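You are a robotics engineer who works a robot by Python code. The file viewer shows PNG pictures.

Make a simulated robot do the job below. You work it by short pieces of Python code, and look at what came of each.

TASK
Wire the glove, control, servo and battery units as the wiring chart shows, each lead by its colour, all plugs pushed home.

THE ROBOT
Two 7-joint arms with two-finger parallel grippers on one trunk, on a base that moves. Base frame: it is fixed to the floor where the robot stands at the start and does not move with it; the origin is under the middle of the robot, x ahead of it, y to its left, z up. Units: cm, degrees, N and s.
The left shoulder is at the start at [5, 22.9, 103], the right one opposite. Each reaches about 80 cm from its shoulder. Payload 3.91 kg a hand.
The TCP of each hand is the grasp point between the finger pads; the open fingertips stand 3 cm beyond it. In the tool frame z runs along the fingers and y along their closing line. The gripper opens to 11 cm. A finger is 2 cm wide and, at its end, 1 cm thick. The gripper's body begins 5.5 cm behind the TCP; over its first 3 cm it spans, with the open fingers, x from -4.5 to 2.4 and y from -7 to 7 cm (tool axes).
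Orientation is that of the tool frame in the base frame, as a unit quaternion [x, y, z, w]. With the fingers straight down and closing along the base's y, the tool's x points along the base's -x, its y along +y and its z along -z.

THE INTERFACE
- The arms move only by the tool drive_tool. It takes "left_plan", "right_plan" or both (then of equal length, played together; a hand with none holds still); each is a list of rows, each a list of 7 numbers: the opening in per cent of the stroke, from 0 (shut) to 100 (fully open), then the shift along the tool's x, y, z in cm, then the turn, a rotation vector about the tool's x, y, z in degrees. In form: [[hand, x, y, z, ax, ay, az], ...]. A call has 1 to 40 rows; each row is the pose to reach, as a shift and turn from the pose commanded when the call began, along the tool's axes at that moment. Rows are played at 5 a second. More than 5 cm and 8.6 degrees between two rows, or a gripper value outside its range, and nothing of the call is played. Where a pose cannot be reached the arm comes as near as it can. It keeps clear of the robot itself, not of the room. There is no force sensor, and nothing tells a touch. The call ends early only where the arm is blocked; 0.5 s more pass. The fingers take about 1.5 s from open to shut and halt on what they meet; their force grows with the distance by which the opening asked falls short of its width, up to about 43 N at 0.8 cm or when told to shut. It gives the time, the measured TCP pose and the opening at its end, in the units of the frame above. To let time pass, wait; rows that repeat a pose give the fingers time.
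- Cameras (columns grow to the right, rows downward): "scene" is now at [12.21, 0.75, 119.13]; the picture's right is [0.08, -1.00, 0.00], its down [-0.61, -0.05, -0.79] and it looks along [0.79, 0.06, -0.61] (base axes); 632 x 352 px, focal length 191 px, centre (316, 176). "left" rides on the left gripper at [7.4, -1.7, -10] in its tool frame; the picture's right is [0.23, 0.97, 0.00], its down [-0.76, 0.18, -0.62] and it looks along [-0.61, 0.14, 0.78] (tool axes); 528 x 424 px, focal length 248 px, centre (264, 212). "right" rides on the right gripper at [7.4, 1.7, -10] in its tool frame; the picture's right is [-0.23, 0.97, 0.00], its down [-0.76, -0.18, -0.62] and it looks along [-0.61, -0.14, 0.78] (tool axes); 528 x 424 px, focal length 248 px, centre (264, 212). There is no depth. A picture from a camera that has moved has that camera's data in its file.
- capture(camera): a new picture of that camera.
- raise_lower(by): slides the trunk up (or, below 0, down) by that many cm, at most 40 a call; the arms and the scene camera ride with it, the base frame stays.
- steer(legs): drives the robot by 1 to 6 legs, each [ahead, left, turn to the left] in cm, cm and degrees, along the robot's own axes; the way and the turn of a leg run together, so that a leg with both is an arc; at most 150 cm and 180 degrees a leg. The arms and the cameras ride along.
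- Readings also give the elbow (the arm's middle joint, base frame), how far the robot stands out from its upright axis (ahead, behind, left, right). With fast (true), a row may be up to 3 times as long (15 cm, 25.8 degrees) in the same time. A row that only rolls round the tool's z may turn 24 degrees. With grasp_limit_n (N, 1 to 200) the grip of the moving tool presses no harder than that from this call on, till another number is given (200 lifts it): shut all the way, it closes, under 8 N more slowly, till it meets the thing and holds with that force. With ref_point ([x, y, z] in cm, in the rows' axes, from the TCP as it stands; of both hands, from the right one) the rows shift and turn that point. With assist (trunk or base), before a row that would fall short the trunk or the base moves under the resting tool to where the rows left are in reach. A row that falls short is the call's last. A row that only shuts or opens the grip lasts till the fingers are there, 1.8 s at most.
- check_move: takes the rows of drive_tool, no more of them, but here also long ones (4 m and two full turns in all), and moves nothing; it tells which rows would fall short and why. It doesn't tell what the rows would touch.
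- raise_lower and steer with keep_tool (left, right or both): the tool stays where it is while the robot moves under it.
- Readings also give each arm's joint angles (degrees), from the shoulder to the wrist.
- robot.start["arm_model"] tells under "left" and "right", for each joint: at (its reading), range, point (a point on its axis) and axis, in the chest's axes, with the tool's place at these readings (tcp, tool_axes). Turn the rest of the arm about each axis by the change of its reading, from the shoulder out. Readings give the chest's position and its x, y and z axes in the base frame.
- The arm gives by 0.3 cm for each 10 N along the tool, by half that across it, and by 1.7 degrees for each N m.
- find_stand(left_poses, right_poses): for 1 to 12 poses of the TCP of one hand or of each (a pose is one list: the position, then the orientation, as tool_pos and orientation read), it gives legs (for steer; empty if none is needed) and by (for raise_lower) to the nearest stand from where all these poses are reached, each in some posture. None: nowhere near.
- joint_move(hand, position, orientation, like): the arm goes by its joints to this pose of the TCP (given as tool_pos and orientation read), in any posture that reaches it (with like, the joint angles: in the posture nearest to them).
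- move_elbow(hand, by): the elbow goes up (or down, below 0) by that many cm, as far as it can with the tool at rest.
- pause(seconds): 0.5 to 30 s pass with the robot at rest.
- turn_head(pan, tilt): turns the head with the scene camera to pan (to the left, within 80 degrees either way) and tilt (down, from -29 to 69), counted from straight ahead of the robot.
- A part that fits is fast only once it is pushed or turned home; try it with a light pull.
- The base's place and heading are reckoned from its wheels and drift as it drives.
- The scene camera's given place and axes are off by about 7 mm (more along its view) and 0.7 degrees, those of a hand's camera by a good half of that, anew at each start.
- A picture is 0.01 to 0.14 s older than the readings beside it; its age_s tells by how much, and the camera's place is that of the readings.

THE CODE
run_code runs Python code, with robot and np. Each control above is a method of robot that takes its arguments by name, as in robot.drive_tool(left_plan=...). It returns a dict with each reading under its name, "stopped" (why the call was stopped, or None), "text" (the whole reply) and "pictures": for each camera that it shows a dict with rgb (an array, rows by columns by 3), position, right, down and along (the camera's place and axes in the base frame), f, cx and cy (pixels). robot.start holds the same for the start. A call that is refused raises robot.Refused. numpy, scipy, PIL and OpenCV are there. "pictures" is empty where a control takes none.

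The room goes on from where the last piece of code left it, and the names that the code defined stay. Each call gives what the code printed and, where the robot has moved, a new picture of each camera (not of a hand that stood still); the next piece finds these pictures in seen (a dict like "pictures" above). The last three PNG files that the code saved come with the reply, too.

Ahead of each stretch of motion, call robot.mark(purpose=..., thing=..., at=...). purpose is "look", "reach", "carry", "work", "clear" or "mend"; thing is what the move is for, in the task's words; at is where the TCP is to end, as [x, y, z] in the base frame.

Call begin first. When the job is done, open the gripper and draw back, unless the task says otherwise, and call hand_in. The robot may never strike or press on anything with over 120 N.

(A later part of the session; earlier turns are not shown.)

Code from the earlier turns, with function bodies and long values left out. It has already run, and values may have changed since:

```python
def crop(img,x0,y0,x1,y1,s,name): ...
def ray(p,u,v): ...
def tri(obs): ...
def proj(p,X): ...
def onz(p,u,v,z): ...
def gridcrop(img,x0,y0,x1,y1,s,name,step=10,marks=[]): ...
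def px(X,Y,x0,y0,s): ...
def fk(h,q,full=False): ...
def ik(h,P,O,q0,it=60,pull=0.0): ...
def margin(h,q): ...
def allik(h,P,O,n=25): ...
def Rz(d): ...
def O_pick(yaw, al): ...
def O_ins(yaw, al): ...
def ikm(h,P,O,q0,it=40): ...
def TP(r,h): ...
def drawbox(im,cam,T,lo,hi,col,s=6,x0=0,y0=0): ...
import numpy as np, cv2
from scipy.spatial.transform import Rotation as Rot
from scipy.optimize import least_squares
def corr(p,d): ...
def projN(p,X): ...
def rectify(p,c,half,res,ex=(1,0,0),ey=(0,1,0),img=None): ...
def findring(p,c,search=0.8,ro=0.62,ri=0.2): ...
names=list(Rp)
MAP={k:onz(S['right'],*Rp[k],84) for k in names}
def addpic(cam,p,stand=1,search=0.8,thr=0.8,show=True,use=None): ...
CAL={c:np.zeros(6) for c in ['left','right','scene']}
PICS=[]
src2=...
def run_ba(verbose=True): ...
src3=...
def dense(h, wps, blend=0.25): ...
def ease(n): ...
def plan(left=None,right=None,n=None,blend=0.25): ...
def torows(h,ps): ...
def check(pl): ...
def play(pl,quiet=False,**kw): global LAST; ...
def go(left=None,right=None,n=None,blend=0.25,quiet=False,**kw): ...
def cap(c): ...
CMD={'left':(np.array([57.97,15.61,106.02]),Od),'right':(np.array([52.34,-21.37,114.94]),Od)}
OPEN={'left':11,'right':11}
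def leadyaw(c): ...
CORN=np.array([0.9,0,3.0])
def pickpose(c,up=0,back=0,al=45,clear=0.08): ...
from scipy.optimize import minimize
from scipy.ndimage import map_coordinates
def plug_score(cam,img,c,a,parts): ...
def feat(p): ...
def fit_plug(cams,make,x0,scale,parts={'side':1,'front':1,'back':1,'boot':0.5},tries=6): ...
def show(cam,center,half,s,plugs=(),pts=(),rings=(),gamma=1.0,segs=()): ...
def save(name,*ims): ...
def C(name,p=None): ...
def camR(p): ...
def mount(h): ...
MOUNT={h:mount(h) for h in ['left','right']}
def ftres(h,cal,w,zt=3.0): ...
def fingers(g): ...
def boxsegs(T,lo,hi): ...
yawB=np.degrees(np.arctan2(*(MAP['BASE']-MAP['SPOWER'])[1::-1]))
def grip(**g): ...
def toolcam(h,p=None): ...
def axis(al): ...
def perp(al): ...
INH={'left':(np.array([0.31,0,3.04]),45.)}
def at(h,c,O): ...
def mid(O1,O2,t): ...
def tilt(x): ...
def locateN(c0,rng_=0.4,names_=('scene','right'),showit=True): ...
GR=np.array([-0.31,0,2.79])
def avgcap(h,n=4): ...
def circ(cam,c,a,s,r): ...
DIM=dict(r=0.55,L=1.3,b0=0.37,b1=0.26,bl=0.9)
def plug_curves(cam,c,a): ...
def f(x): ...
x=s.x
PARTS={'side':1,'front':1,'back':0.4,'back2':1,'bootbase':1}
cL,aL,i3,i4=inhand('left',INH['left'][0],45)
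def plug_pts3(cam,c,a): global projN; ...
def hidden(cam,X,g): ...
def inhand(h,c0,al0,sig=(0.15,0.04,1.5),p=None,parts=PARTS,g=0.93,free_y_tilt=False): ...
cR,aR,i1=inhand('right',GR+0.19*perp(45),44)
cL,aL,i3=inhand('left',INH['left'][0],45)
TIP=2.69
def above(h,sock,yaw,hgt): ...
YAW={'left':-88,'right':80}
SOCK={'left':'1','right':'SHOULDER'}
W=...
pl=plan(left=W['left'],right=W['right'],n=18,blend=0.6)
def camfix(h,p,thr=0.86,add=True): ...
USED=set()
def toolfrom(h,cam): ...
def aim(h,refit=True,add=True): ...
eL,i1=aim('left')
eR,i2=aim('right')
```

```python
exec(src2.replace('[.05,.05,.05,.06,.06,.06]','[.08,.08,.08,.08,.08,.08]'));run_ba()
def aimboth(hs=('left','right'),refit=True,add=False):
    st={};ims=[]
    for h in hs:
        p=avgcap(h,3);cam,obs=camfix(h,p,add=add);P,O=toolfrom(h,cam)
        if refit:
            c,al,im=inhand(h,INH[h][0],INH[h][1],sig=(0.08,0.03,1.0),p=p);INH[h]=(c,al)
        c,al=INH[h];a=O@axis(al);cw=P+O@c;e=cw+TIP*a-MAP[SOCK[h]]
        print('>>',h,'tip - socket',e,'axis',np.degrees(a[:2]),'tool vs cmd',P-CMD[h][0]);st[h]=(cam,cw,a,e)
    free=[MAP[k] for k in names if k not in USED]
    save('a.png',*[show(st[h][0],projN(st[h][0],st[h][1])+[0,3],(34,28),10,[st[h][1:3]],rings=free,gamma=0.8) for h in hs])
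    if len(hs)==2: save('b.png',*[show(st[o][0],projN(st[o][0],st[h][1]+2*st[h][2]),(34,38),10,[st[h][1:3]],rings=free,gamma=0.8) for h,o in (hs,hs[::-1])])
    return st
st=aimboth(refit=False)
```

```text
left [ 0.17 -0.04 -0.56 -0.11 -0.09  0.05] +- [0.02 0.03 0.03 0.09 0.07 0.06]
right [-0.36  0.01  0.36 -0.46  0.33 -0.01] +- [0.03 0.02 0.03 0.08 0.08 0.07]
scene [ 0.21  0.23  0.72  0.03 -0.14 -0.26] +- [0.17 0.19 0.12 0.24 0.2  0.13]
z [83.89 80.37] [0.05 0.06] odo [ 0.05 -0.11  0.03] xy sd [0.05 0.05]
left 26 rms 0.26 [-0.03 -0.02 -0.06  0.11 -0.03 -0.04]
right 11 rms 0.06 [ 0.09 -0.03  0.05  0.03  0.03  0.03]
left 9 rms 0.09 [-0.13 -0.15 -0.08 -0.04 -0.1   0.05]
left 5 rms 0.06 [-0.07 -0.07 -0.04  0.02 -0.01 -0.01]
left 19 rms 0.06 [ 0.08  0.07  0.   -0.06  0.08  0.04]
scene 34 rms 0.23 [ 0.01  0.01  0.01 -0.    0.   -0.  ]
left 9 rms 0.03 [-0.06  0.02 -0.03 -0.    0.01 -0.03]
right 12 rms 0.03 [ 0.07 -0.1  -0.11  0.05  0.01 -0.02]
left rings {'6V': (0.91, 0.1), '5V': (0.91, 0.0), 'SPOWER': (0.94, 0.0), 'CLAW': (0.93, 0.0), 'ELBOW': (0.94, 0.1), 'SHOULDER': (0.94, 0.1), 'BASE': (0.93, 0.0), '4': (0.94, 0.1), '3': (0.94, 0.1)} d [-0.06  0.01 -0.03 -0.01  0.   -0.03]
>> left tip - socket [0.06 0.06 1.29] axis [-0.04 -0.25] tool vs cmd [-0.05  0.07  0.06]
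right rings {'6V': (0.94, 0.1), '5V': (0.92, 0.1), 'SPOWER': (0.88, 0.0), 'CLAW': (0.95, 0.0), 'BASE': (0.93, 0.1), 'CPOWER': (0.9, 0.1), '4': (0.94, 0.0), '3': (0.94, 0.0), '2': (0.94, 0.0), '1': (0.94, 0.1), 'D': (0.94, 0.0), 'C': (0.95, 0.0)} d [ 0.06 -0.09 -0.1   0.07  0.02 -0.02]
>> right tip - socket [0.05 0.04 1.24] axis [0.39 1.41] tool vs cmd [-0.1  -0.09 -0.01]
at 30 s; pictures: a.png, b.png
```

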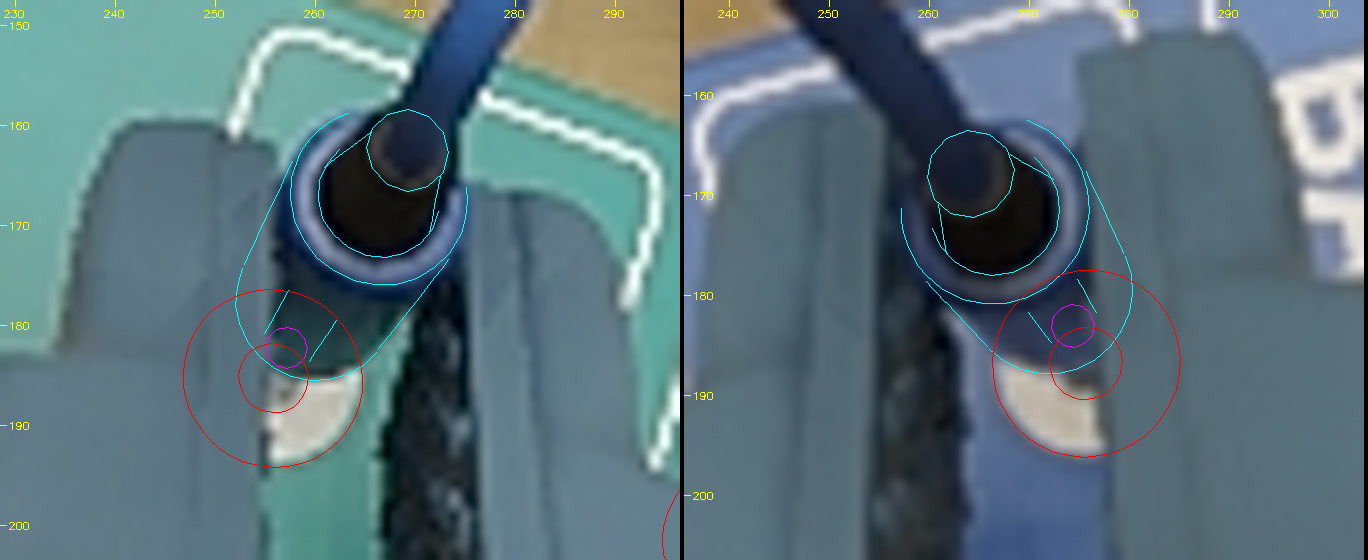

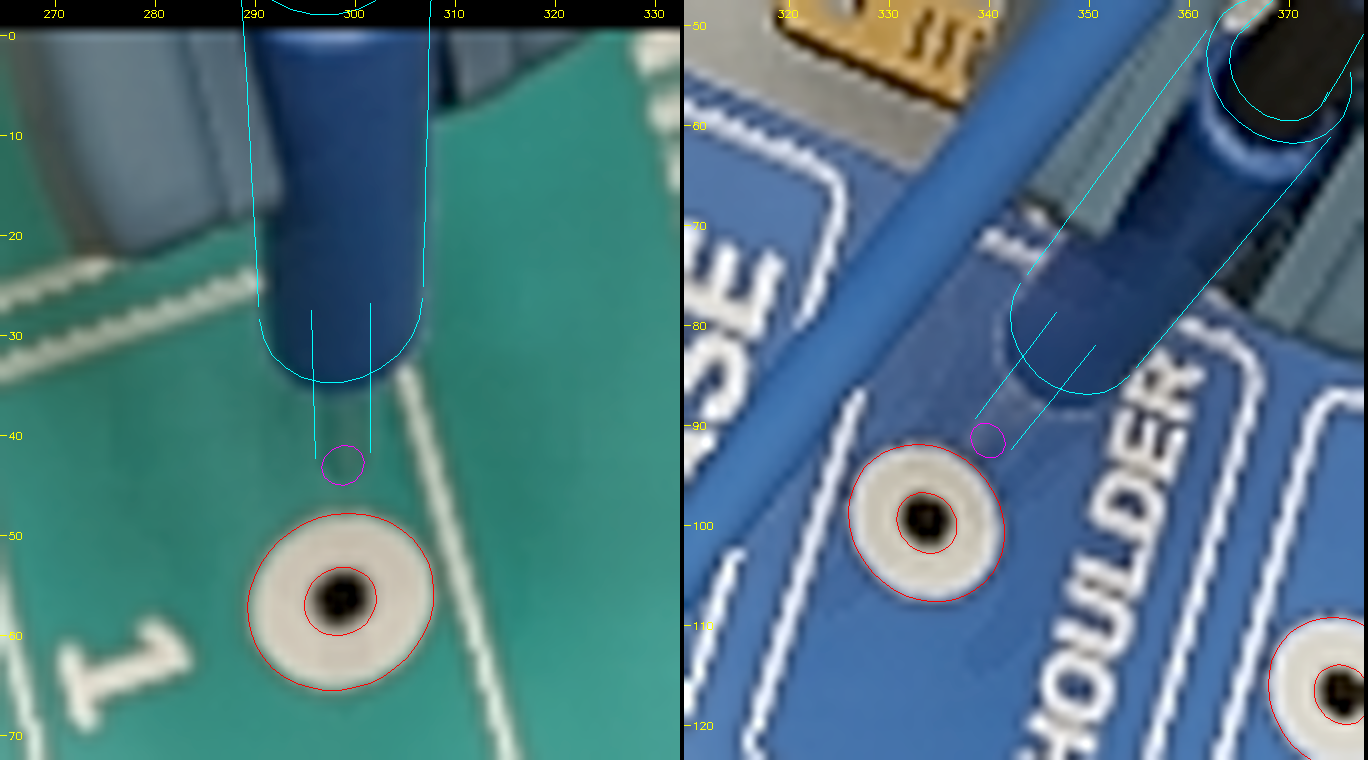

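```python
def edge_eval(cam,img,c,a,vis,parts,wf=2):
    A=[];B=[];W=[]
    for (k,uv),v in zip(plug_curves(cam,c,a),vis):
        if k not in parts or not v.any(): continue
        t=np.gradient(uv,axis=0);t/=np.linalg.norm(t,axis=1,keepdims=True)+1e-9;nn=np.c_[t[:,1],-t[:,0]]*0.8
        A.append((uv+nn)[v]);B.append((uv-nn)[v]);W.append(np.full(v.sum(),parts[k]*(wf if k=='front' else 1)))
    if not A: return 0
    A,B,W=np.vstack(A),np.vstack(B),np.concatenate(W)
    s=lambda U:np.stack([map_coordinates(img[...,i],[U[:,1],U[:,0]],order=3,prefilter=False,mode='nearest') for i in range(3)],1)
    return (W*np.tanh(np.linalg.norm(s(A)-s(B),axis=1)/45)).sum()/W.sum()
def intool(cam,P,O):
    q=dict(cam);q['position']=O.T@(cam['position']-P)
    for k in ('right','down','along'): q[k]=O.T@cam[k]
    return q
def fit2(h,cams,P,O,sig=(0.08,0.03,1.0,0.2),g=0.93):
    c0,al0=INH[h];tcs=[intool(c,P,O) for c in cams];imgs=[feat(c) for c in tcs]
    rayd=c0-tcs[0]['position'];rayd/=np.linalg.norm(rayd);sg=np.array(sig)
    mk=lambda x:(c0+x[0]*perp(al0)+[0,x[1],0]+x[3]*rayd,axis(al0+x[2]))
    vis=[]
    for tc in tcs:
        H,Wd=tc['rgb'].shape[:2];v=[]
        for k,X in plug_pts3(tc,c0,axis(al0)):
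            uv=projN(tc,X);v.append(~hidden(tc,X,g)&(uv[:,0]>3)&(uv[:,1]>3)&(uv[:,0]<Wd-3)&(uv[:,1]<H-3))
        vis.append(v)
    wts=[1]+[0.6]*(len(cams)-1)
    f=lambda y:-sum(w*edge_eval(tc,im,*mk(y*sg),v,PARTS) for w,tc,im,v in zip(wts,tcs,imgs,vis))+0.008*(y@y)
    rg=np.random.default_rng(1);cand=sorted([np.zeros(4)]+[rg.normal(0,1,4)*[.5,.5,.5,1] for _ in range(100)],key=f)[:3]
    b=min((minimize(f,y,method='Nelder-Mead',options=dict(xatol=0.01,fatol=1e-4,initial_simplex=np.vstack([y,y+0.3*np.eye(4)]))) for y in cand),key=lambda s:s.fun)
    x=b.x*sg;c,a=mk(x);print(h,'fit2 perp,y,tilt,ray',x,'scores',[round(edge_eval(tc,im,c,a,v,PARTS),2) for tc,im,v in zip(tcs,imgs,vis)],'c',c,'al',round(al0+x[2],1))
    return c,al0+x[2]
def aimboth(hs=('left','right'),add=True,refit=True,cams=('left','right')):
    st={};K={h:camfix(h,avgcap(h,3),add=add)[0] for h in cams}
    oth={'left':'right','right':'left'}
    for h in hs:
        P,O=toolfrom(h,K[h])
        if refit: INH[h]=fit2(h,[K[h]]+([K[oth[h]]] if oth[h] in K else []),P,O)
        c,al=INH[h];a=O@axis(al);cw=P+O@c;e=cw+TIP*a-MAP[SOCK[h]]
        print('>>',h,'tip - socket',e,'axis',np.degrees(a[:2]),'tool vs cmd',P-CMD[h][0]);st[h]=(K[h],cw,a,e)
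    free=[MAP[k] for k in names if k not in USED]
    ims=[show(K[h],projN(K[h],st[h][1])+[0,3],(24,26),8,[st[h][1:3]],rings=free,gamma=0.8) for h in hs]
    ims+=[show(K[oth[h]],projN(K[oth[h]],st[h][1]+1.5*st[h][2]),(28,42),6,[st[h][1:3]],rings=free,gamma=0.8) for h in hs if oth[h] in K]
    save('a.png',*ims)
    return st
st=aimboth(add=False)
```

```text
left rings {'6V': (0.91, 0.1), '5V': (0.91, 0.0), 'SPOWER': (0.94, 0.0), 'CLAW': (0.93, 0.0), 'ELBOW': (0.94, 0.1), 'SHOULDER': (0.94, 0.1), 'BASE': (0.93, 0.0), '4': (0.94, 0.1), '3': (0.94, 0.1)} d [-0.06  0.01 -0.03 -0.01  0.   -0.03]
right rings {'6V': (0.94, 0.1), '5V': (0.92, 0.1), 'SPOWER': (0.88, 0.0), 'CLAW': (0.95, 0.0), 'BASE': (0.93, 0.1), 'CPOWER': (0.9, 0.1), '4': (0.94, 0.0), '3': (0.94, 0.0), '2': (0.94, 0.0), '1': (0.94, 0.1), 'D': (0.94, 0.0), 'C': (0.95, 0.0)} d [ 0.06 -0.09 -0.1   0.07  0.02 -0.02]
left fit2 perp,y,tilt,ray [ 0.   -0.01 -0.23  0.05] scores [np.float64(0.75), np.float64(0.76)] c [0.28 0.02 3.08] al 44.8
>> left tip - socket [0.06 0.03 1.24] axis [-0.03 -0.48] tool vs cmd [-0.05  0.07  0.06]
right fit2 perp,y,tilt,ray [ 0.01 -0.01 -0.27  0.14] scores [np.float64(0.57), np.float64(0.54)] c [-0.24 -0.01  3.04] al 41.9
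>> right tip - socket [0.05 0.09 1.11] axis [0.44 1.68] tool vs cmd [-0.1  -0.09 -0.01]
at 30 s; pictures: a.png
```

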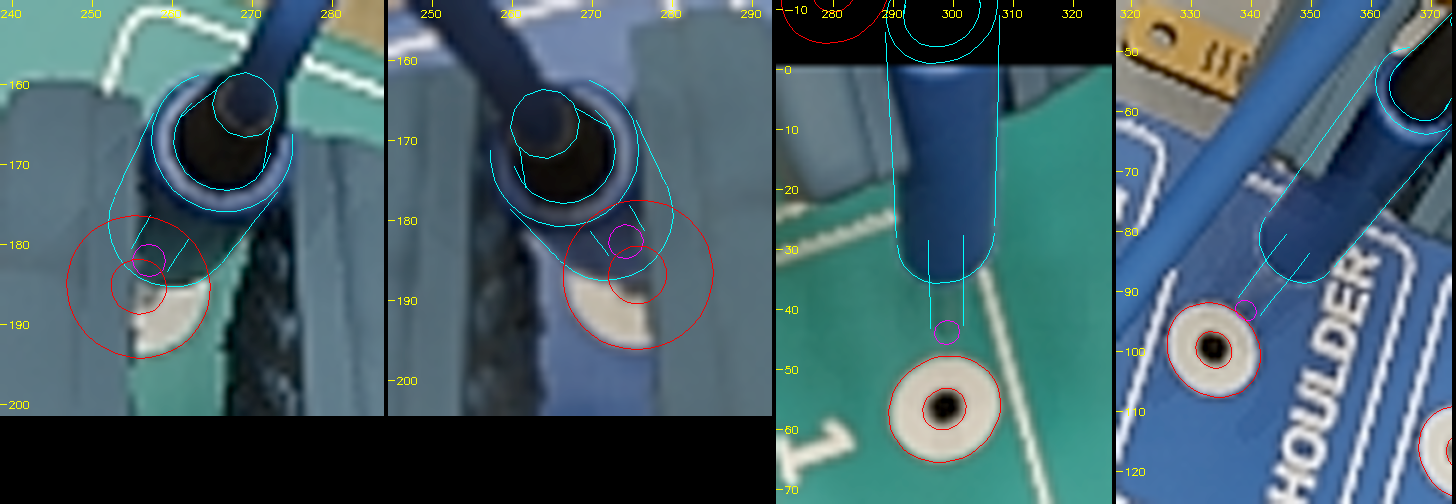

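```python
def enter(E,depth=0.55):
    W={}
    for h,e in E.items():
        P,O=CMD[h];W[h]=[(P-[e[0],e[1],e[2]-0.45],O,0),(P-[e[0],e[1],e[2]+depth],O,0)]
    robot.mark(purpose='work',thing=THING,at=list(W.values())[0][-1][0].tolist())
    return go(**W,n=7,blend=0.2)
THING='blue lead plugs'
E={'left':st['left'][3],'right':np.array([0.04,0.06,1.11])}
r=enter(E)
def status(hs=('left','right')):
    out={};ims=[];K={h:camfix(h,avgcap(h,2),add=False)[0] for h in ('left','right')};oth={'left':'right','right':'left'}
    for h in hs:
        P,O=toolfrom(h,K[h]);c,al=INH[h];a=O@axis(al);cw=P+O@c;e=cw+TIP*a-MAP[SOCK[h]];out[h]=e
        print('>>',h,'tip - socket',e,'tool vs cmd',P-CMD[h][0])
        for k in (K[h],K[oth[h]]): ims.append(show(k,projN(k,cw+0.5*a),(26,40),7,[(cw,a)],rings=[MAP[SOCK[h]]],gamma=0.8))
    save('a.png',*ims);return out
o=status()
```

```text
left at [ 73.14 -21.5   88.23] err [-0.13 -0.03  0.29] [ 0.03 -0.11  0.24] open 0.96 q [84.1, 8.5, -80.9, 56.1, -73.0, 55.5, -38.7]
right at [ 67.95 -34.46  88.6 ] err [-0.08 -0.05  0.19] [ 0.2  -0.23 -0.04] open 0.95 q [97.7, 43.3, -105.5, 63.6, -37.3, 72.0, -80.6]
left rings {'5V': (0.9, 0.1), 'SPOWER': (0.94, 0.0), 'CLAW': (0.94, 0.0), 'ELBOW': (0.94, 0.0), 'BASE': (0.92, 0.1), '4': (0.95, 0.0), '3': (0.94, 0.0), '2': (0.88, 0.2)} d [-0.    0.07 -0.03 -0.06  0.04  0.07]
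right rings {'6V': (0.93, 0.0), '5V': (0.91, 0.1), 'SPOWER': (0.91, 0.0), 'CLAW': (0.94, 0.1), 'ELBOW': (0.88, 0.1), 'BASE': (0.92, 0.1), 'CPOWER': (0.93, 0.0), '4': (0.95, 0.1), '3': (0.95, 0.0), '2': (0.94, 0.2), 'D': (0.94, 0.1)} d [-0.05 -0.   -0.1   0.06 -0.04  0.01]
>> left tip - socket [-0.01 -0.01 -0.38] tool vs cmd [-0.06  0.08  0.22]
>> right tip - socket [ 0.01  0.03 -0.34] tool vs cmd [-0.08 -0.09  0.2 ]
at 31 s; pictures: scene, right, left, a.png
```

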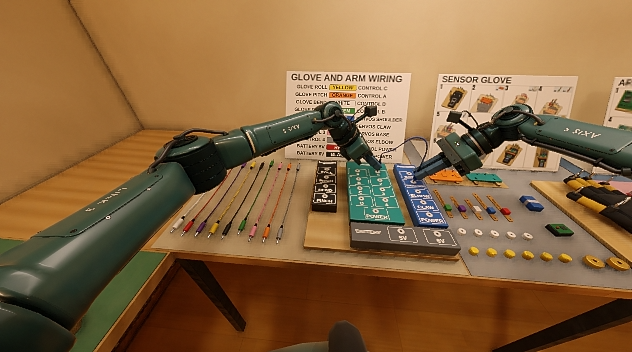

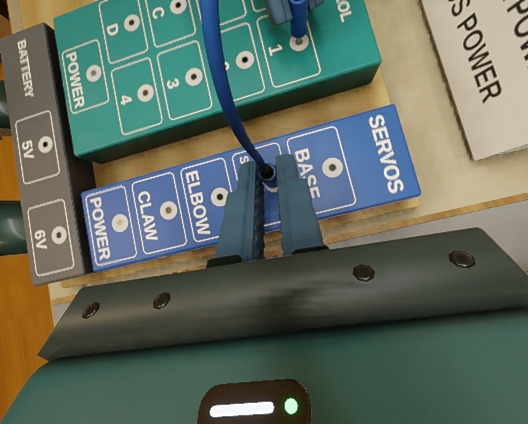

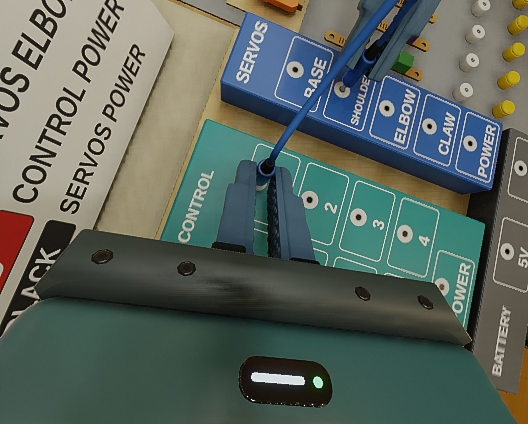

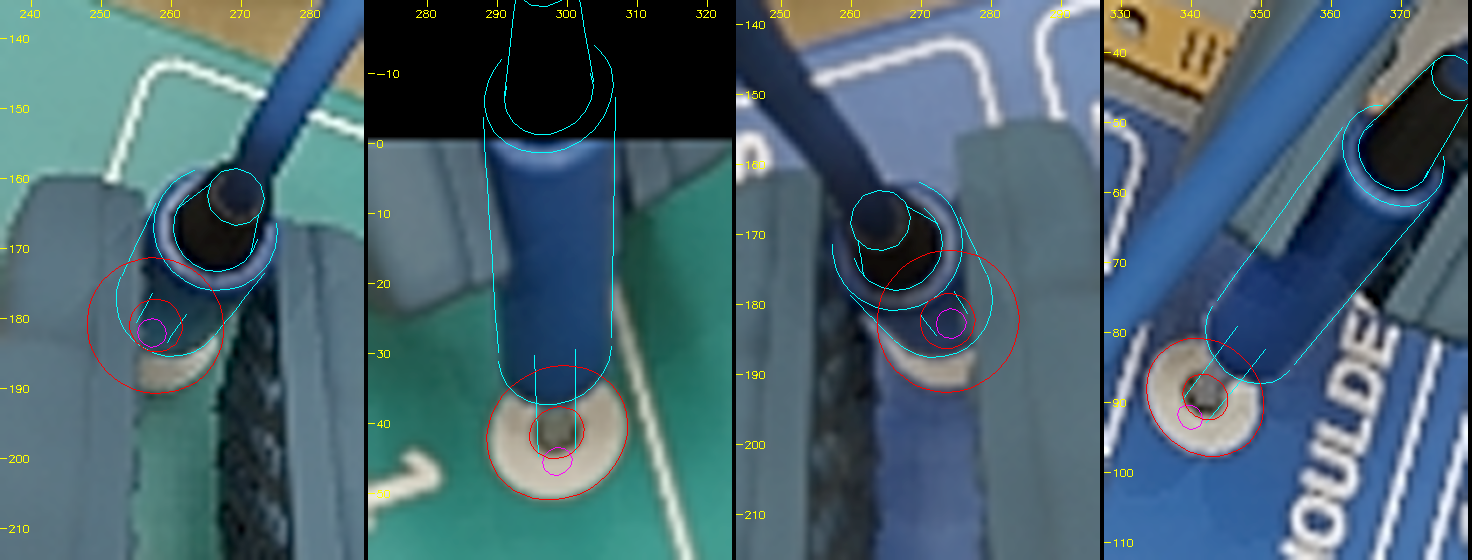

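```python
def down(d,hs=('left','right'),n=5):
    return go(**{h:[(CMD[h][0]-[0,0,d[h] if isinstance(d,dict) else d],CMD[h][1],OPEN[h])] for h in hs},n=n)
robot.mark(purpose='work',thing=THING,at=(CMD['left'][0]-[0,0,1.3]).tolist())
r=down(1.3)
o=status()
```

```text
left at [ 73.13 -21.5   87.19] err [-0.14 -0.03  0.55] [-0.66 -0.39  0.44] open 0.96 q [83.0, 8.7, -80.9, 56.2, -73.2, 54.4, -39.5]
right at [ 68.07 -34.4   87.53] err [0.04 0.01 0.42] [ 0.41 -0.38  0.09] open 0.95 q [96.4, 43.1, -105.3, 63.1, -37.3, 71.4, -81.6]
left rings {'SPOWER': (0.94, 0.1), 'CLAW': (0.93, 0.1), 'ELBOW': (0.94, 0.1), 'BASE': (0.91, 0.1), 'CPOWER': (0.94, 0.2), '4': (0.94, 0.1), '3': (0.93, 0.0), '2': (0.92, 0.1)} d [-0.02  0.   -0.1   0.02  0.04  0.03]
right rings {'6V': (0.93, 0.1), '5V': (0.92, 0.0), 'SPOWER': (0.93, 0.0), 'CLAW': (0.94, 0.0), 'ELBOW': (0.95, 0.2), 'BASE': (0.94, 0.0), 'CPOWER': (0.94, 0.0), '4': (0.95, 0.1), '3': (0.95, 0.1), '2': (0.94, 0.1), 'D': (0.94, 0.1)} d [-0.05 -0.02 -0.05 -0.02 -0.04  0.06]
>> left tip - socket [-0.   -0.02 -1.25] tool vs cmd [-0.07  0.11  0.63]
>> right tip - socket [ 0.01  0.04 -1.27] tool vs cmd [-0.1  -0.1   0.56]
at 33 s; pictures: scene, right, left, a.png
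```

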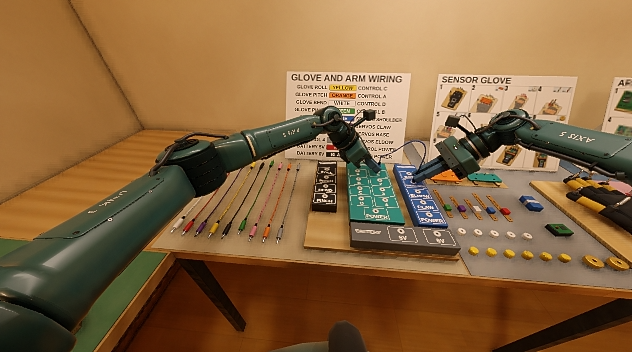

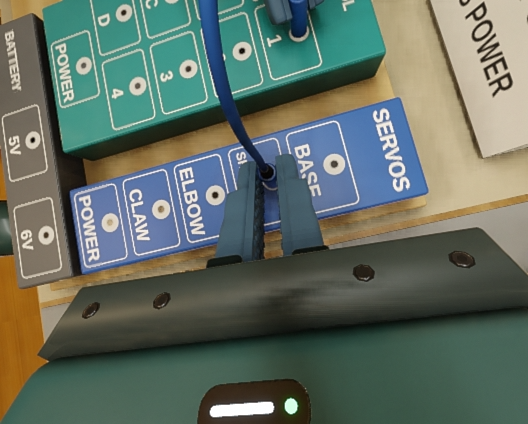

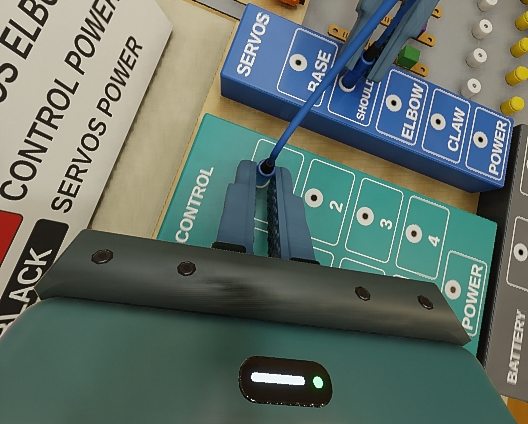

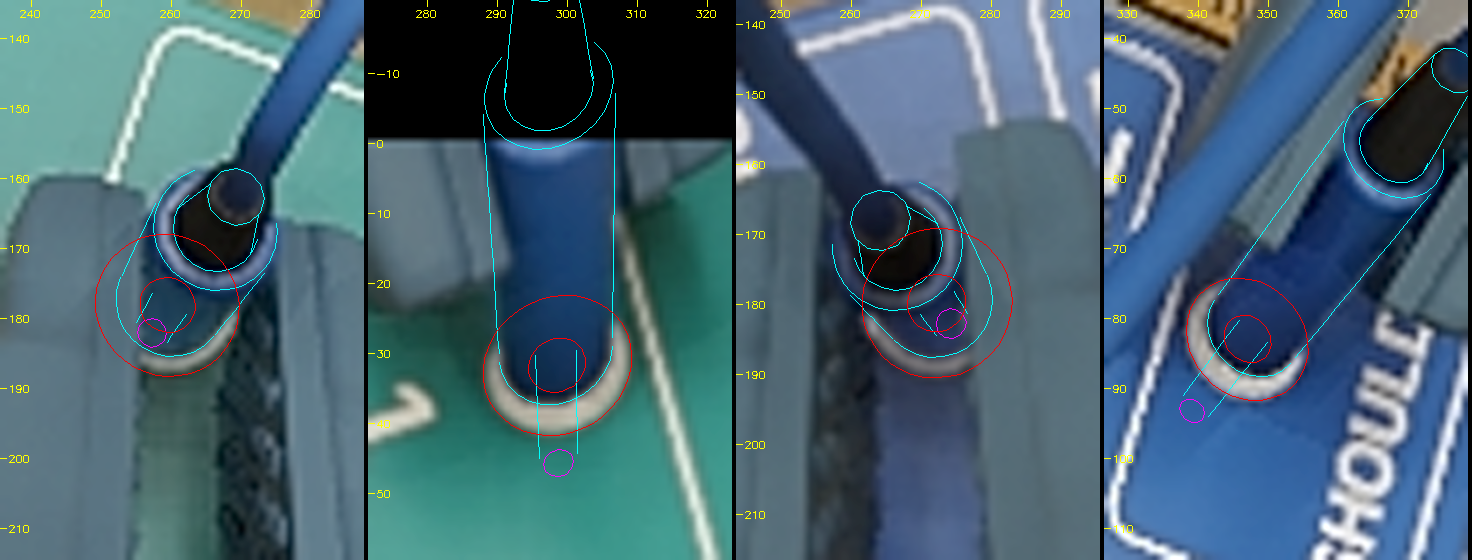

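```python
r=down(0.35,n=3)
o=status()
```

```text
left at [ 73.22 -21.49  87.2 ] err [-0.05 -0.02  0.91] [-0.62 -0.35  0.34] open 0.96 q [82.7, 8.5, -80.8, 55.7, -73.0, 54.4, -40.0]
right at [ 67.93 -34.43  87.54] err [-0.1  -0.02  0.78] [ 0.35 -0.57 -0.08] open 0.95 q [96.1, 43.1, -105.2, 63.0, -37.4, 71.3, -81.9]
left rings {'SPOWER': (0.94, 0.1), 'CLAW': (0.94, 0.1), 'ELBOW': (0.94, 0.1), 'BASE': (0.92, 0.1), 'CPOWER': (0.94, 0.1), '4': (0.94, 0.1), '3': (0.93, 0.0), '2': (0.93, 0.1)} d [-0.05  0.05 -0.06 -0.03  0.03  0.01]
right rings {'6V': (0.92, 0.1), '5V': (0.92, 0.0), 'SPOWER': (0.92, 0.1), 'CLAW': (0.94, 0.0), 'ELBOW': (0.95, 0.1), 'BASE': (0.93, 0.1), 'CPOWER': (0.94, 0.0), '4': (0.95, 0.1), '3': (0.95, 0.1), '2': (0.94, 0.1), 'D': (0.93, 0.1)} d [ 0.05  0.01 -0.1   0.04 -0.01  0.09]
>> left tip - socket [ 0.   -0.02 -1.36] tool vs cmd [-0.07  0.11  0.86]
>> right tip - socket [ 0.02  0.05 -1.37] tool vs cmd [-0.1  -0.09  0.82]
at 34 s; pictures: scene, a.png
```

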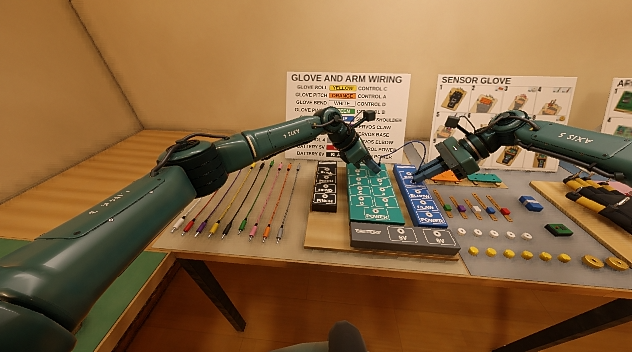

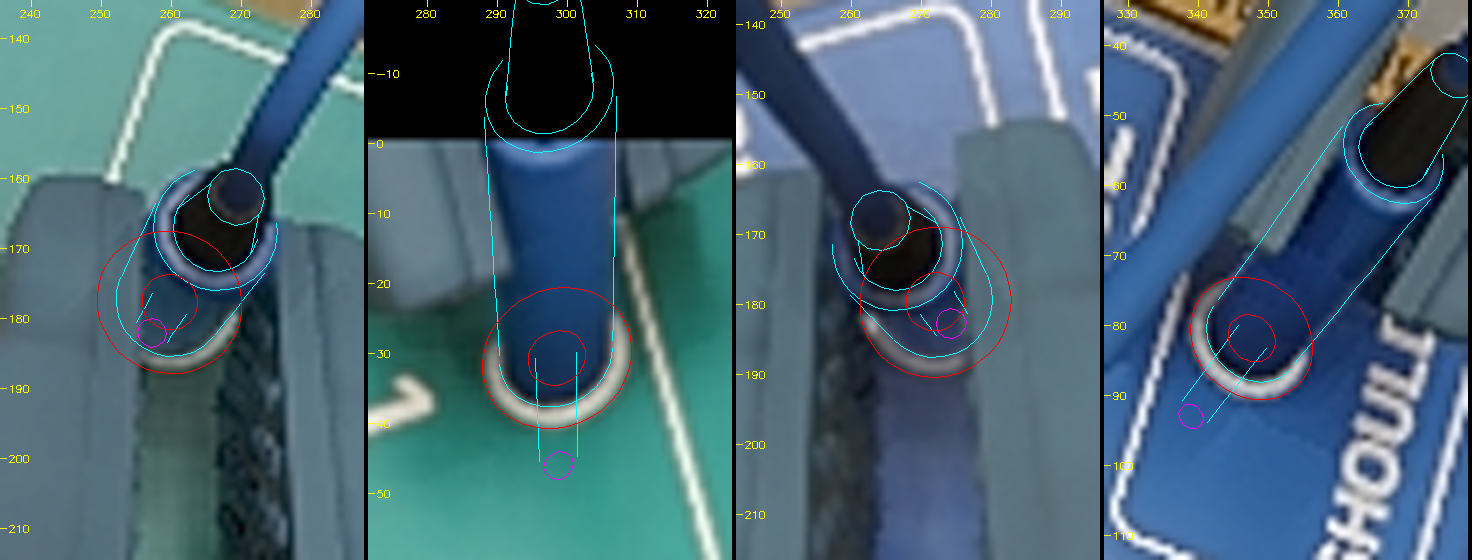

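```python
robot.mark(purpose='work',thing=THING+' (light pull)',at=(CMD['left'][0]+[0,0,1.0]).tolist())
r=down(-0.97,n=4)
o=status()
```

```text
left at [ 73.14 -21.58  87.1 ] err [-0.13 -0.11 -0.16] [0.17 0.04 0.18] open 0.96 q [83.3, 8.4, -81.2, 55.9, -73.3, 55.1, -39.0]
right at [ 67.96 -34.43  87.5 ] err [-0.07 -0.02 -0.23] [-0.04  0.32  0.18] open 0.95 q [96.5, 42.8, -105.3, 63.0, -37.8, 72.0, -81.0]
left rings {'SPOWER': (0.94, 0.1), 'CLAW': (0.93, 0.0), 'ELBOW': (0.93, 0.1), 'BASE': (0.91, 0.0), 'CPOWER': (0.94, 0.1), '4': (0.95, 0.1), '3': (0.93, 0.1), '2': (0.92, 0.1)} d [ 0.03  0.11 -0.07 -0.06  0.05  0.01]
right rings {'6V': (0.93, 0.1), '5V': (0.92, 0.0), 'SPOWER': (0.92, 0.1), 'CLAW': (0.95, 0.0), 'ELBOW': (0.96, 0.1), 'BASE': (0.93, 0.1), 'CPOWER': (0.94, 0.1), '4': (0.95, 0.0), '3': (0.95, 0.1), '2': (0.95, 0.1), 'D': (0.93, 0.1)} d [ 0.05  0.02 -0.03  0.   -0.01  0.07]
>> left tip - socket [-0.   -0.03 -1.38] tool vs cmd [-0.04  0.03 -0.09]
>> right tip - socket [ 0.02  0.04 -1.36] tool vs cmd [-0.04 -0.06 -0.13]
at 35 s; pictures: scene, a.png
```

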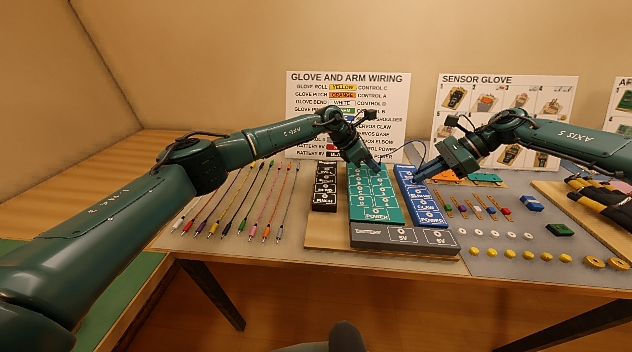

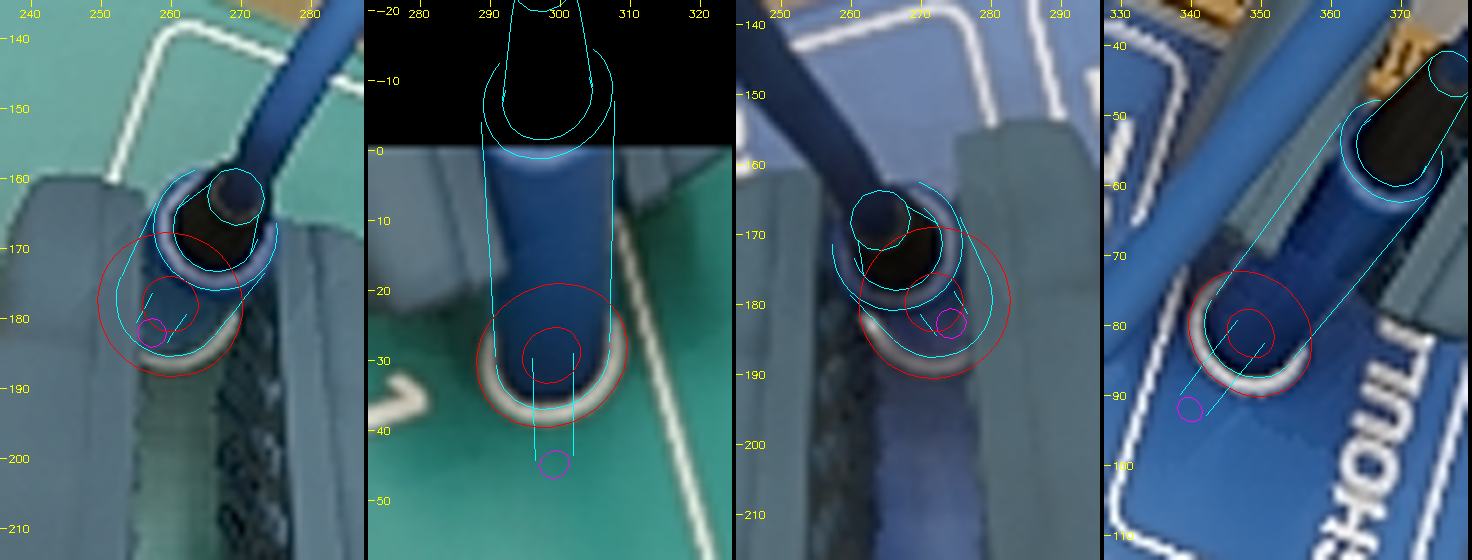

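```python
src5=r'''
def boxpts(lo,hi,st=0.9):
    ax=[np.linspace(l,h,max(2,int(np.ceil((h-l)/st))+1)) for l,h in zip(lo,hi)]
    G=np.stack(np.meshgrid(*ax,indexing='ij'),-1);m=np.zeros(G.shape[:3],bool);m[[0,-1]]=1;m[:,[0,-1]]=1;m[:,:,[0,-1]]=1
    return G[m]
BODY=boxpts((-4.5,-5.5,-11),(2.4,5.5,-5.5));WR=boxpts((-3.8,-3.8,-23),(3.8,3.8,-11),1.6)
def handpts(h,g):
    m=corr(MOUNT[h],CAL[h]);cam=m['position']+boxpts((-1.3,-1.3,-2),(1.3,1.3,0))@camR(m).T
    F=np.vstack([boxpts((-.95,g/2,0.5),(.95,g/2+1,3),.6),boxpts((-1,g/2,-5.5),(1,g/2+1.6,0.5),.7)])
    return {'finger':np.vstack([F,F*[1,-1,1]]),'body':BODY,'wrist':WR,'cam':cam}
ARCH={}
def envdist(X,skip=()):
    out={};B=(X-MAP['ROLL'])@Rz(yawB)
    def bd(lo,hi): return np.linalg.norm(np.maximum(0,np.maximum(np.array(lo)-B,B-np.array(hi))),axis=1).min()
    out['table']=(X[:,2]-79.85).min()
    out['units']=min(bd((-15,-3,-4),(4.5,3,0)),bd((-25.5,-29,-4),(4.5,-5.5,0)))
    out['chart']=bd((9.8,-28,-4),(25,16.5,28))
    for k in USED:
        if k in skip: continue
        d=X-MAP[k];d[:,2]=np.maximum(0,d[:,2]-3.4);out['plug'+k]=np.linalg.norm(d,axis=1).min()-0.53
    for k,A in ARCH.items():
        if k in skip: continue
        out['arch'+k]=cKDTree(A).query(X)[0].min()-0.17
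    return out
from scipy.spatial import cKDTree
def clearance(pl,skip=(),lim=2.0,held={}):
    for h,ps in pl.items():
        best={}
        for i,(P,O,g) in enumerate(ps):
            parts=handpts(h,max(g,0.95))
            if h in held: parts['plug']=INH[h][0]+np.outer(np.linspace(-2,2.7,8),axis(INH[h][1]))
            for n,X in parts.items():
                for k,d in envdist(P+X@O.T,skip).items():
                    if d<best.get((n,k),(9e9,))[0]: best[(n,k)]=(d,i)
        print(h,len(ps),'rows;',', '.join(f'{n}-{k} {d:.1f}@{i}' for (n,k),(d,i) in sorted(best.items(),key=lambda a:a[1][0]) if d<lim))
    n=len(next(iter(pl.values())));dm=(9e9,0)
    for i in range(n):
        X={}
        for h in ('left','right'):
            P,O,g=pl[h][i] if h in pl else CMD[h]+(OPEN[h],);X[h]=P+np.vstack(list(handpts(h,max(g,1)).values()))@O.T
        dm=min(dm,(cKDTree(X['left']).query(X['right'])[0].min(),i))
    print('hand-hand %.1f@%d'%dm)
def archmodel(a,b,H=8.2):
    t=np.linspace(0,np.pi,50);A,B=MAP[a],MAP[b]
    return A+np.outer((1-np.cos(t))/2,B-A)+np.outer(3.4+H*np.sin(t)**0.8,[0,0,1])
'''
exec(src5)
USED|={'1','SHOULDER'};ARCH['blue']=archmodel('1','SHOULDER')
WAITR=(np.array([57,-15,104.]),O_ins(78,45),3.0)
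def back(h,d,up=0,g=2.2):
    P,O=CMD[h];return (P-d*O[:,2]+[0,0,up],O,g)
def nextplan(c,n=None):
    Pp,Op=pickpose(c,up=3.5,back=1.5);b=back('left',5);Om=mid(b[1],Op,0.55)
    wl=[b,((b[0]+Pp)/2*[1,1,0]+[-2,1,99],Om,2.2),(Pp+[-1,0.5,3],Op,2.2),(Pp,Op,2.2)]
    b=back('right',5);wr=[b,(b[0]*[1,1,0]+[-4,0,103],b[1],2.6),WAITR]
    return plan(left=wl,right=wr,n=n,blend=0.6),Pp
OPEN.update(left=2.2,right=2.2);pl,Pp=nextplan('grey');clearance(pl);OPEN.update(left=0,right=0);check(pl)
```

```text
left 21 rows; finger-plug1 0.7@0, finger-archblue 1.1@0, finger-units 1.7@0
right 21 rows; finger-plugSHOULDER 0.5@0, finger-archblue 0.9@0, finger-units 1.6@0
hand-hand 9.3@0
left 21 every row is in reach
right 21 every row is in reach
at 35 s; pictures: scene
```

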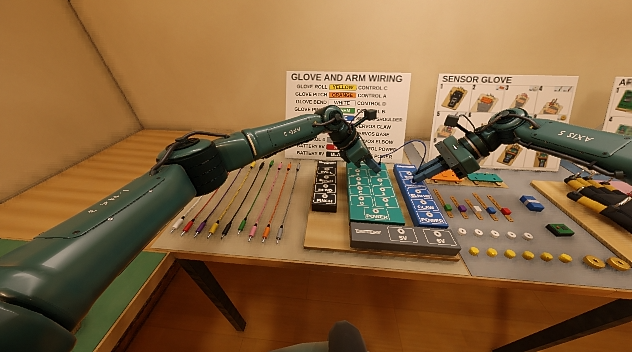

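```python
def pickpose(c,up=0,back=0,al=45,clear=0.1):
    y=leadyaw(c);O=O_pick(y,al);d=Rz(y)[:,0]
    corner=MAP['F'+c]-d*(0.45+back)+[0,0,-0.527+clear+up]
    return corner-O@CORN,O
def lying(c):
    cam=C('scene');a=Rz(leadyaw(c))[:,0];c0=MAP['F'+c]
    x,s=fit_plug([cam],lambda x:(c0+x[0]*cam['right']+x[1]*cam['down'],a),[0,0],[0.3,0.3],tries=3);print(c,'far plug off by',x,round(s,2))
    return show(cam,projN(cam,c0),16,10,[(c0,a)])
def slowend(pl,h,target,steps=(0.4,0.72,0.92,1.0)):
    P,O,g=pl[h][-1]
    for k in pl: pl[k]=pl[k]+([(P+t*(target-P),O,g) for t in steps] if k==h else [pl[k][-1]]*len(steps))
    return pl
def nextplan(c,n=None,waitR=None):
    Pp,Op=pickpose(c);b=back('left',5);Om=mid(b[1],Op,0.55)
    wl=[b,((b[0]+Pp)/2*[1,1,0]+[-2,1,99],Om,2.2),(Pp+[-2,0.4,6],Op,2.2),(Pp+[-0.3,0,1.5],Op,2.2),(Pp,Op,2.2)]
    b=back('right',5);wr=[b,(b[0]*[1,1,0]+[-4,0,103],b[1],2.6),waitR or WAITR]
    pl=plan(left=wl,right=wr,n=n,blend=0.9)
    # soften the last rows of the descent
    ps=pl['left'];k=next(i for i in range(len(ps)) if i>len(ps)/2 and ps[i][0][2]<Pp[2]+4.5)
    pl={h:v[:k+1] for h,v in plan(left=wl,right=wr,n=n,blend=0.9).items()} if False else pl
    return pl,Pp
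im=lying('grey')
robot.mark(purpose='clear',thing='blue lead',at=back('left',5)[0].tolist())
grip(left=2.2,right=2.2)
pl,Pp=nextplan('grey',n=24);clearance(pl)
for P_,O_,g in pl['left'][-7:]: print(P_-Pp,round(np.degrees(Rot.from_matrix(O_.T@pl['left'][-1][1]).magnitude()),1))
```

```text
grey far plug off by [-0.11  0.18] 0.53
left open 2.14 None
right open 2.15 None
left 24 rows; finger-table 0.1@23, finger-plug1 0.7@0, finger-archblue 1.1@0, finger-units 1.6@0, body-units 1.7@23
right 24 rows; finger-plugSHOULDER 0.6@0, finger-archblue 0.9@1, finger-units 1.6@0
hand-hand 9.1@0
[-3.21 -3.07 10.09] 22.4
[-2.85 -2.06  8.9 ] 15.8
[-2.5  -1.05  7.71] 9.3
[-2.13 -0.07  6.46] 3.0
[-1.27  0.22  4.07] 0.1
[-0.36  0.04  1.39] 0.0
[0. 0. 0.] 0.0
at 36 s; pictures: scene, right, left
```

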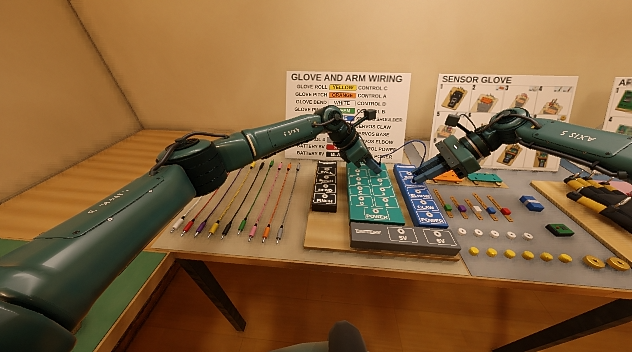

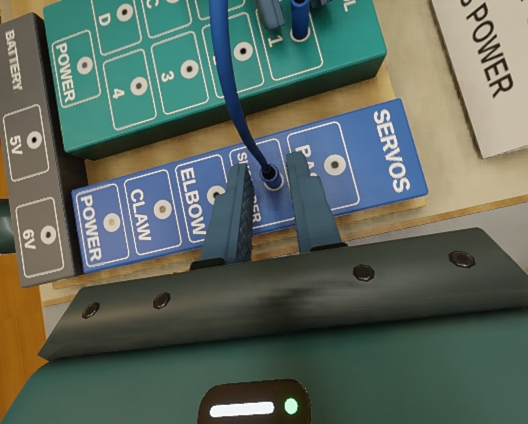

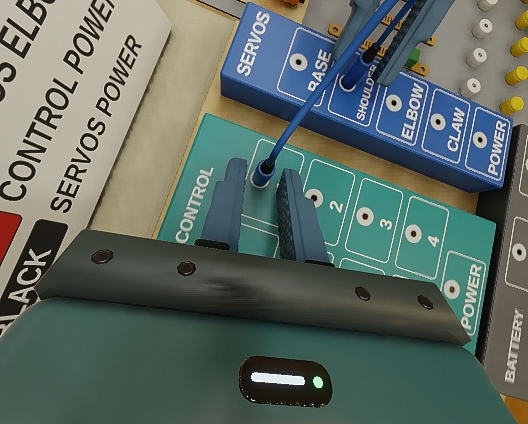

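```python
exec(src3.replace("    s=np.r_[0,np.cumsum(L)]","    L=[max(l,w[3]) if len(w)>3 else l for l,w in zip(L,wps)]\n    s=np.r_[0,np.cumsum(L)]"))
def nextplan(c,n=None,waitR=None,hl=99,hr=103):
    Pp,Op=pickpose(c);b=back('left',5);Om=mid(b[1],Op,0.55)
    wl=[b+(2,),((b[0]+Pp)/2*[1,1,0]+[-2,1,hl],Om,2.2),(Pp+[-2,0.3,6],Op,2.2),(Pp+[-0.3,0,1.3],Op,2.2,2.2),(Pp,Op,2.2,1.8)]
    b=back('right',5);wr=[b+(2,),(b[0]*[1,1,0]+[-4,0,hr],b[1],2.6),waitR or WAITR]
    return plan(left=wl,right=wr,n=n,blend=0.5),Pp
pl,Pp=nextplan('grey');clearance(pl)
for P_,O_,g in pl['left'][-7:]: print(P_-Pp,round(np.degrees(Rot.from_matrix(O_.T@pl['left'][-1][1]).magnitude()),1))
robot.mark(purpose='reach',thing='grey lead',at=Pp.tolist())
r=play(pl)
def atpick(c):
    tc=toolcam('left',avgcap('left',2));P,O=CMD['left'];c0=O.T@(MAP['F'+c]-P)
    cc,al,im=inhand('left',c0,45,sig=(0.1,0.12,0.5),p=tc,g=2.15,free_y_tilt=True);print('expected',c0)
    save('a.png',im,show(tc,projN(tc,cc),(60,36),8,gamma=0.7));return cc
cc=atpick('grey')
```

```text
left 25 rows; finger-table 0.1@24, finger-plug1 0.5@0, finger-archblue 1.1@0, finger-units 1.2@0, body-units 1.7@24
right 25 rows; finger-plugSHOULDER 0.5@0, finger-archblue 0.9@0, finger-units 1.4@0
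hand-hand 8.7@0
[-2.39 -0.94  7.34] 8.0
[-1.89 -0.19  5.8 ] 2.9
[-1.28  0.09  4.02] 0.5
[-0.68  0.07  2.28] 0.0
[-0.27  0.02  1.01] 0.0
[-0.08  0.    0.31] 0.0
[0. 0. 0.] 0.0
left at [79.16  0.77 82.83] err [-0.07 -0.01  0.13] [-0.06 -0.26  0.11] open 2.17 q [96.0, 31.2, -110.6, 91.2, -132.7, 57.8, -97.0]
right at [ 56.82 -14.94 103.89] err [-0.18  0.06 -0.11] [ 0.1   0.   -0.13] open 2.95 q [121.1, 42.9, -103.3, 103.6, -41.2, 54.6, -36.6]
left perp,y,tilt,ytilt [0.01 0.08 0.09 0.15] score 0.48 c [0.29 0.08 3.03] al 45.1
expected [ 0.28 -0.    3.02]
at 42 s; pictures: scene, right, left, a.png
```

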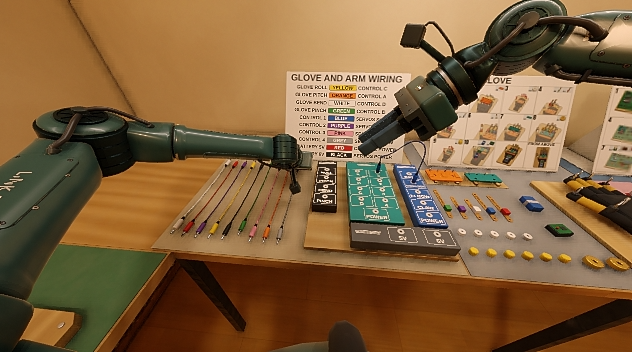

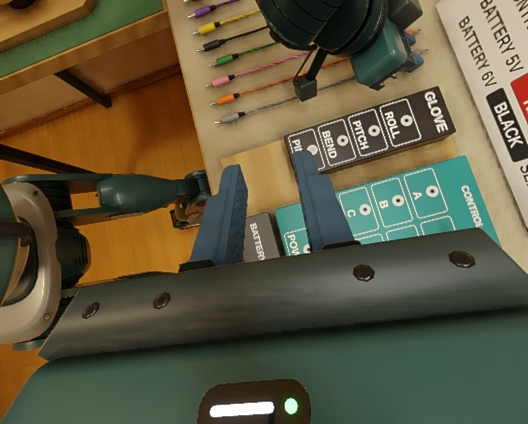

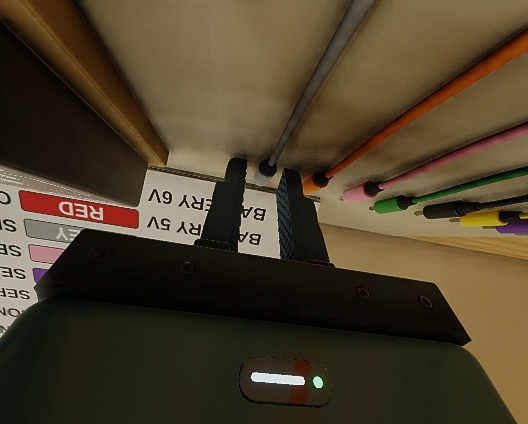

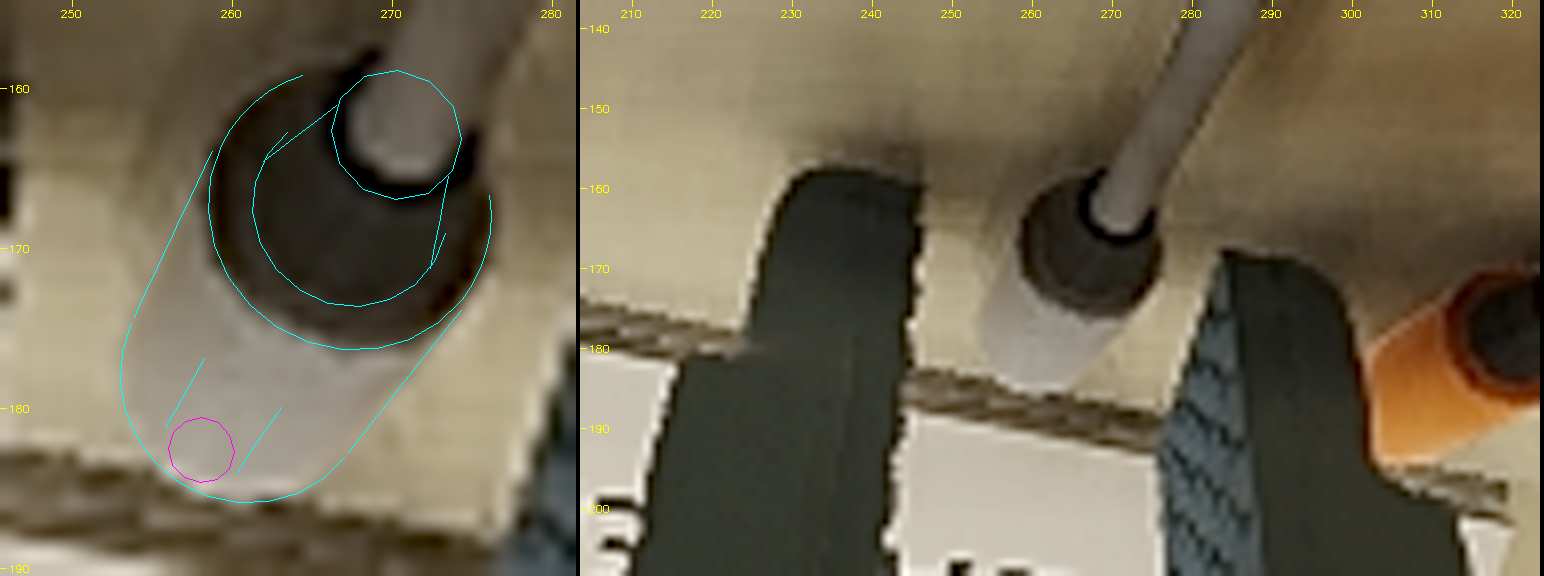

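```python
def shape(ps,h):
    k=np.array([0.2,1,1,1,1,0.2]);k/=k.sum()
    P=np.array([CMD[h][0]]*5+[p[0] for p in ps]+[ps[-1][0]]*5);Q=Rot.from_matrix([CMD[h][1]]*5+[p[1] for p in ps]+[ps[-1][1]]*5).as_quat()
    for i in range(1,len(Q)):
        if Q[i]@Q[i-1]<0: Q[i]*=-1
    f=lambda A:np.stack([np.convolve(A[:,i],k,'valid') for i in range(A.shape[1])],1)
    return list(zip(f(P),Rot.from_quat(f(Q)).as_matrix(),[ps[-1][2]]*(len(ps)+5)))
def liftplan(c,F=(57,3,111),yaw=-85):
    P,O=CMD['left'];OL=O_ins(yaw,45);O2=mid(O,OL,0.6);N=MAP['N'+c];F=np.array(F,float)
    wl=[(P+[-1.5,0.4,5],O,0,2),(at('left',[N[0]+6,N[1]+2,98.5],O2),O2,0)]
    if abs(N[1]+2.5-F[1])>5:
        O3=mid(O,OL,0.9);wl.append((at('left',[N[0]+2,N[1]+1.5,107],O3),O3,0,3))
    wl.append((at('left',F,OL),OL,0))
    pl=plan(left=wl,blend=0.5);pl['left']=shape(pl['left'],'left');return pl
def settle(g,maxn=12):
    import time
    prev=None
    for i in range(maxn):
        c=C('right');u,v=np.round(projN(c,g)).astype(int);im=cv2.GaussianBlur(c['rgb'][max(0,v-45):v+45,max(0,u-45):u+45].astype(np.float32),(0,0),1)
        if prev is not None:
            d=np.sort(np.abs(im-prev).max(2).ravel())[-30:].mean();q.append(d)
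            if len(q)>1 and max(q[-2:])<9: break
        else: q=[]
        prev=im;time.sleep(0.05)
    print('motion',np.round(q))
def findN(g):
    cs=[C('scene'),C('right')]
    save('b.png',show(cs[0],projN(cs[0],g),(25,25),10,pts=[g]),show(cs[1],projN(cs[1],g),(50,50),5,pts=[g]))
INH['left']=(np.array([cc[0],0.02,cc[2]]),45.)
grip(left=0)
pl=liftplan('grey');clearance(pl,held=['left']);check(pl)
robot.mark(purpose='carry',thing='grey lead',at=pl['left'][-1][0].tolist())
r=play(pl)
```

```text
left open 0.94 None
left 26 rows; finger-table 0.1@0, plug-table 0.5@0, body-units 1.7@0
hand-hand 10.3@10
left 26 every row is in reach
left at [ 56.59   5.28 112.94] err [-0.23 -0.06  0.01] [0.04 0.1  0.31] open 0.94 q [119.7, 60.0, -80.8, 107.1, -48.7, 75.0, -18.0]
at 50 s; pictures: scene, left
```

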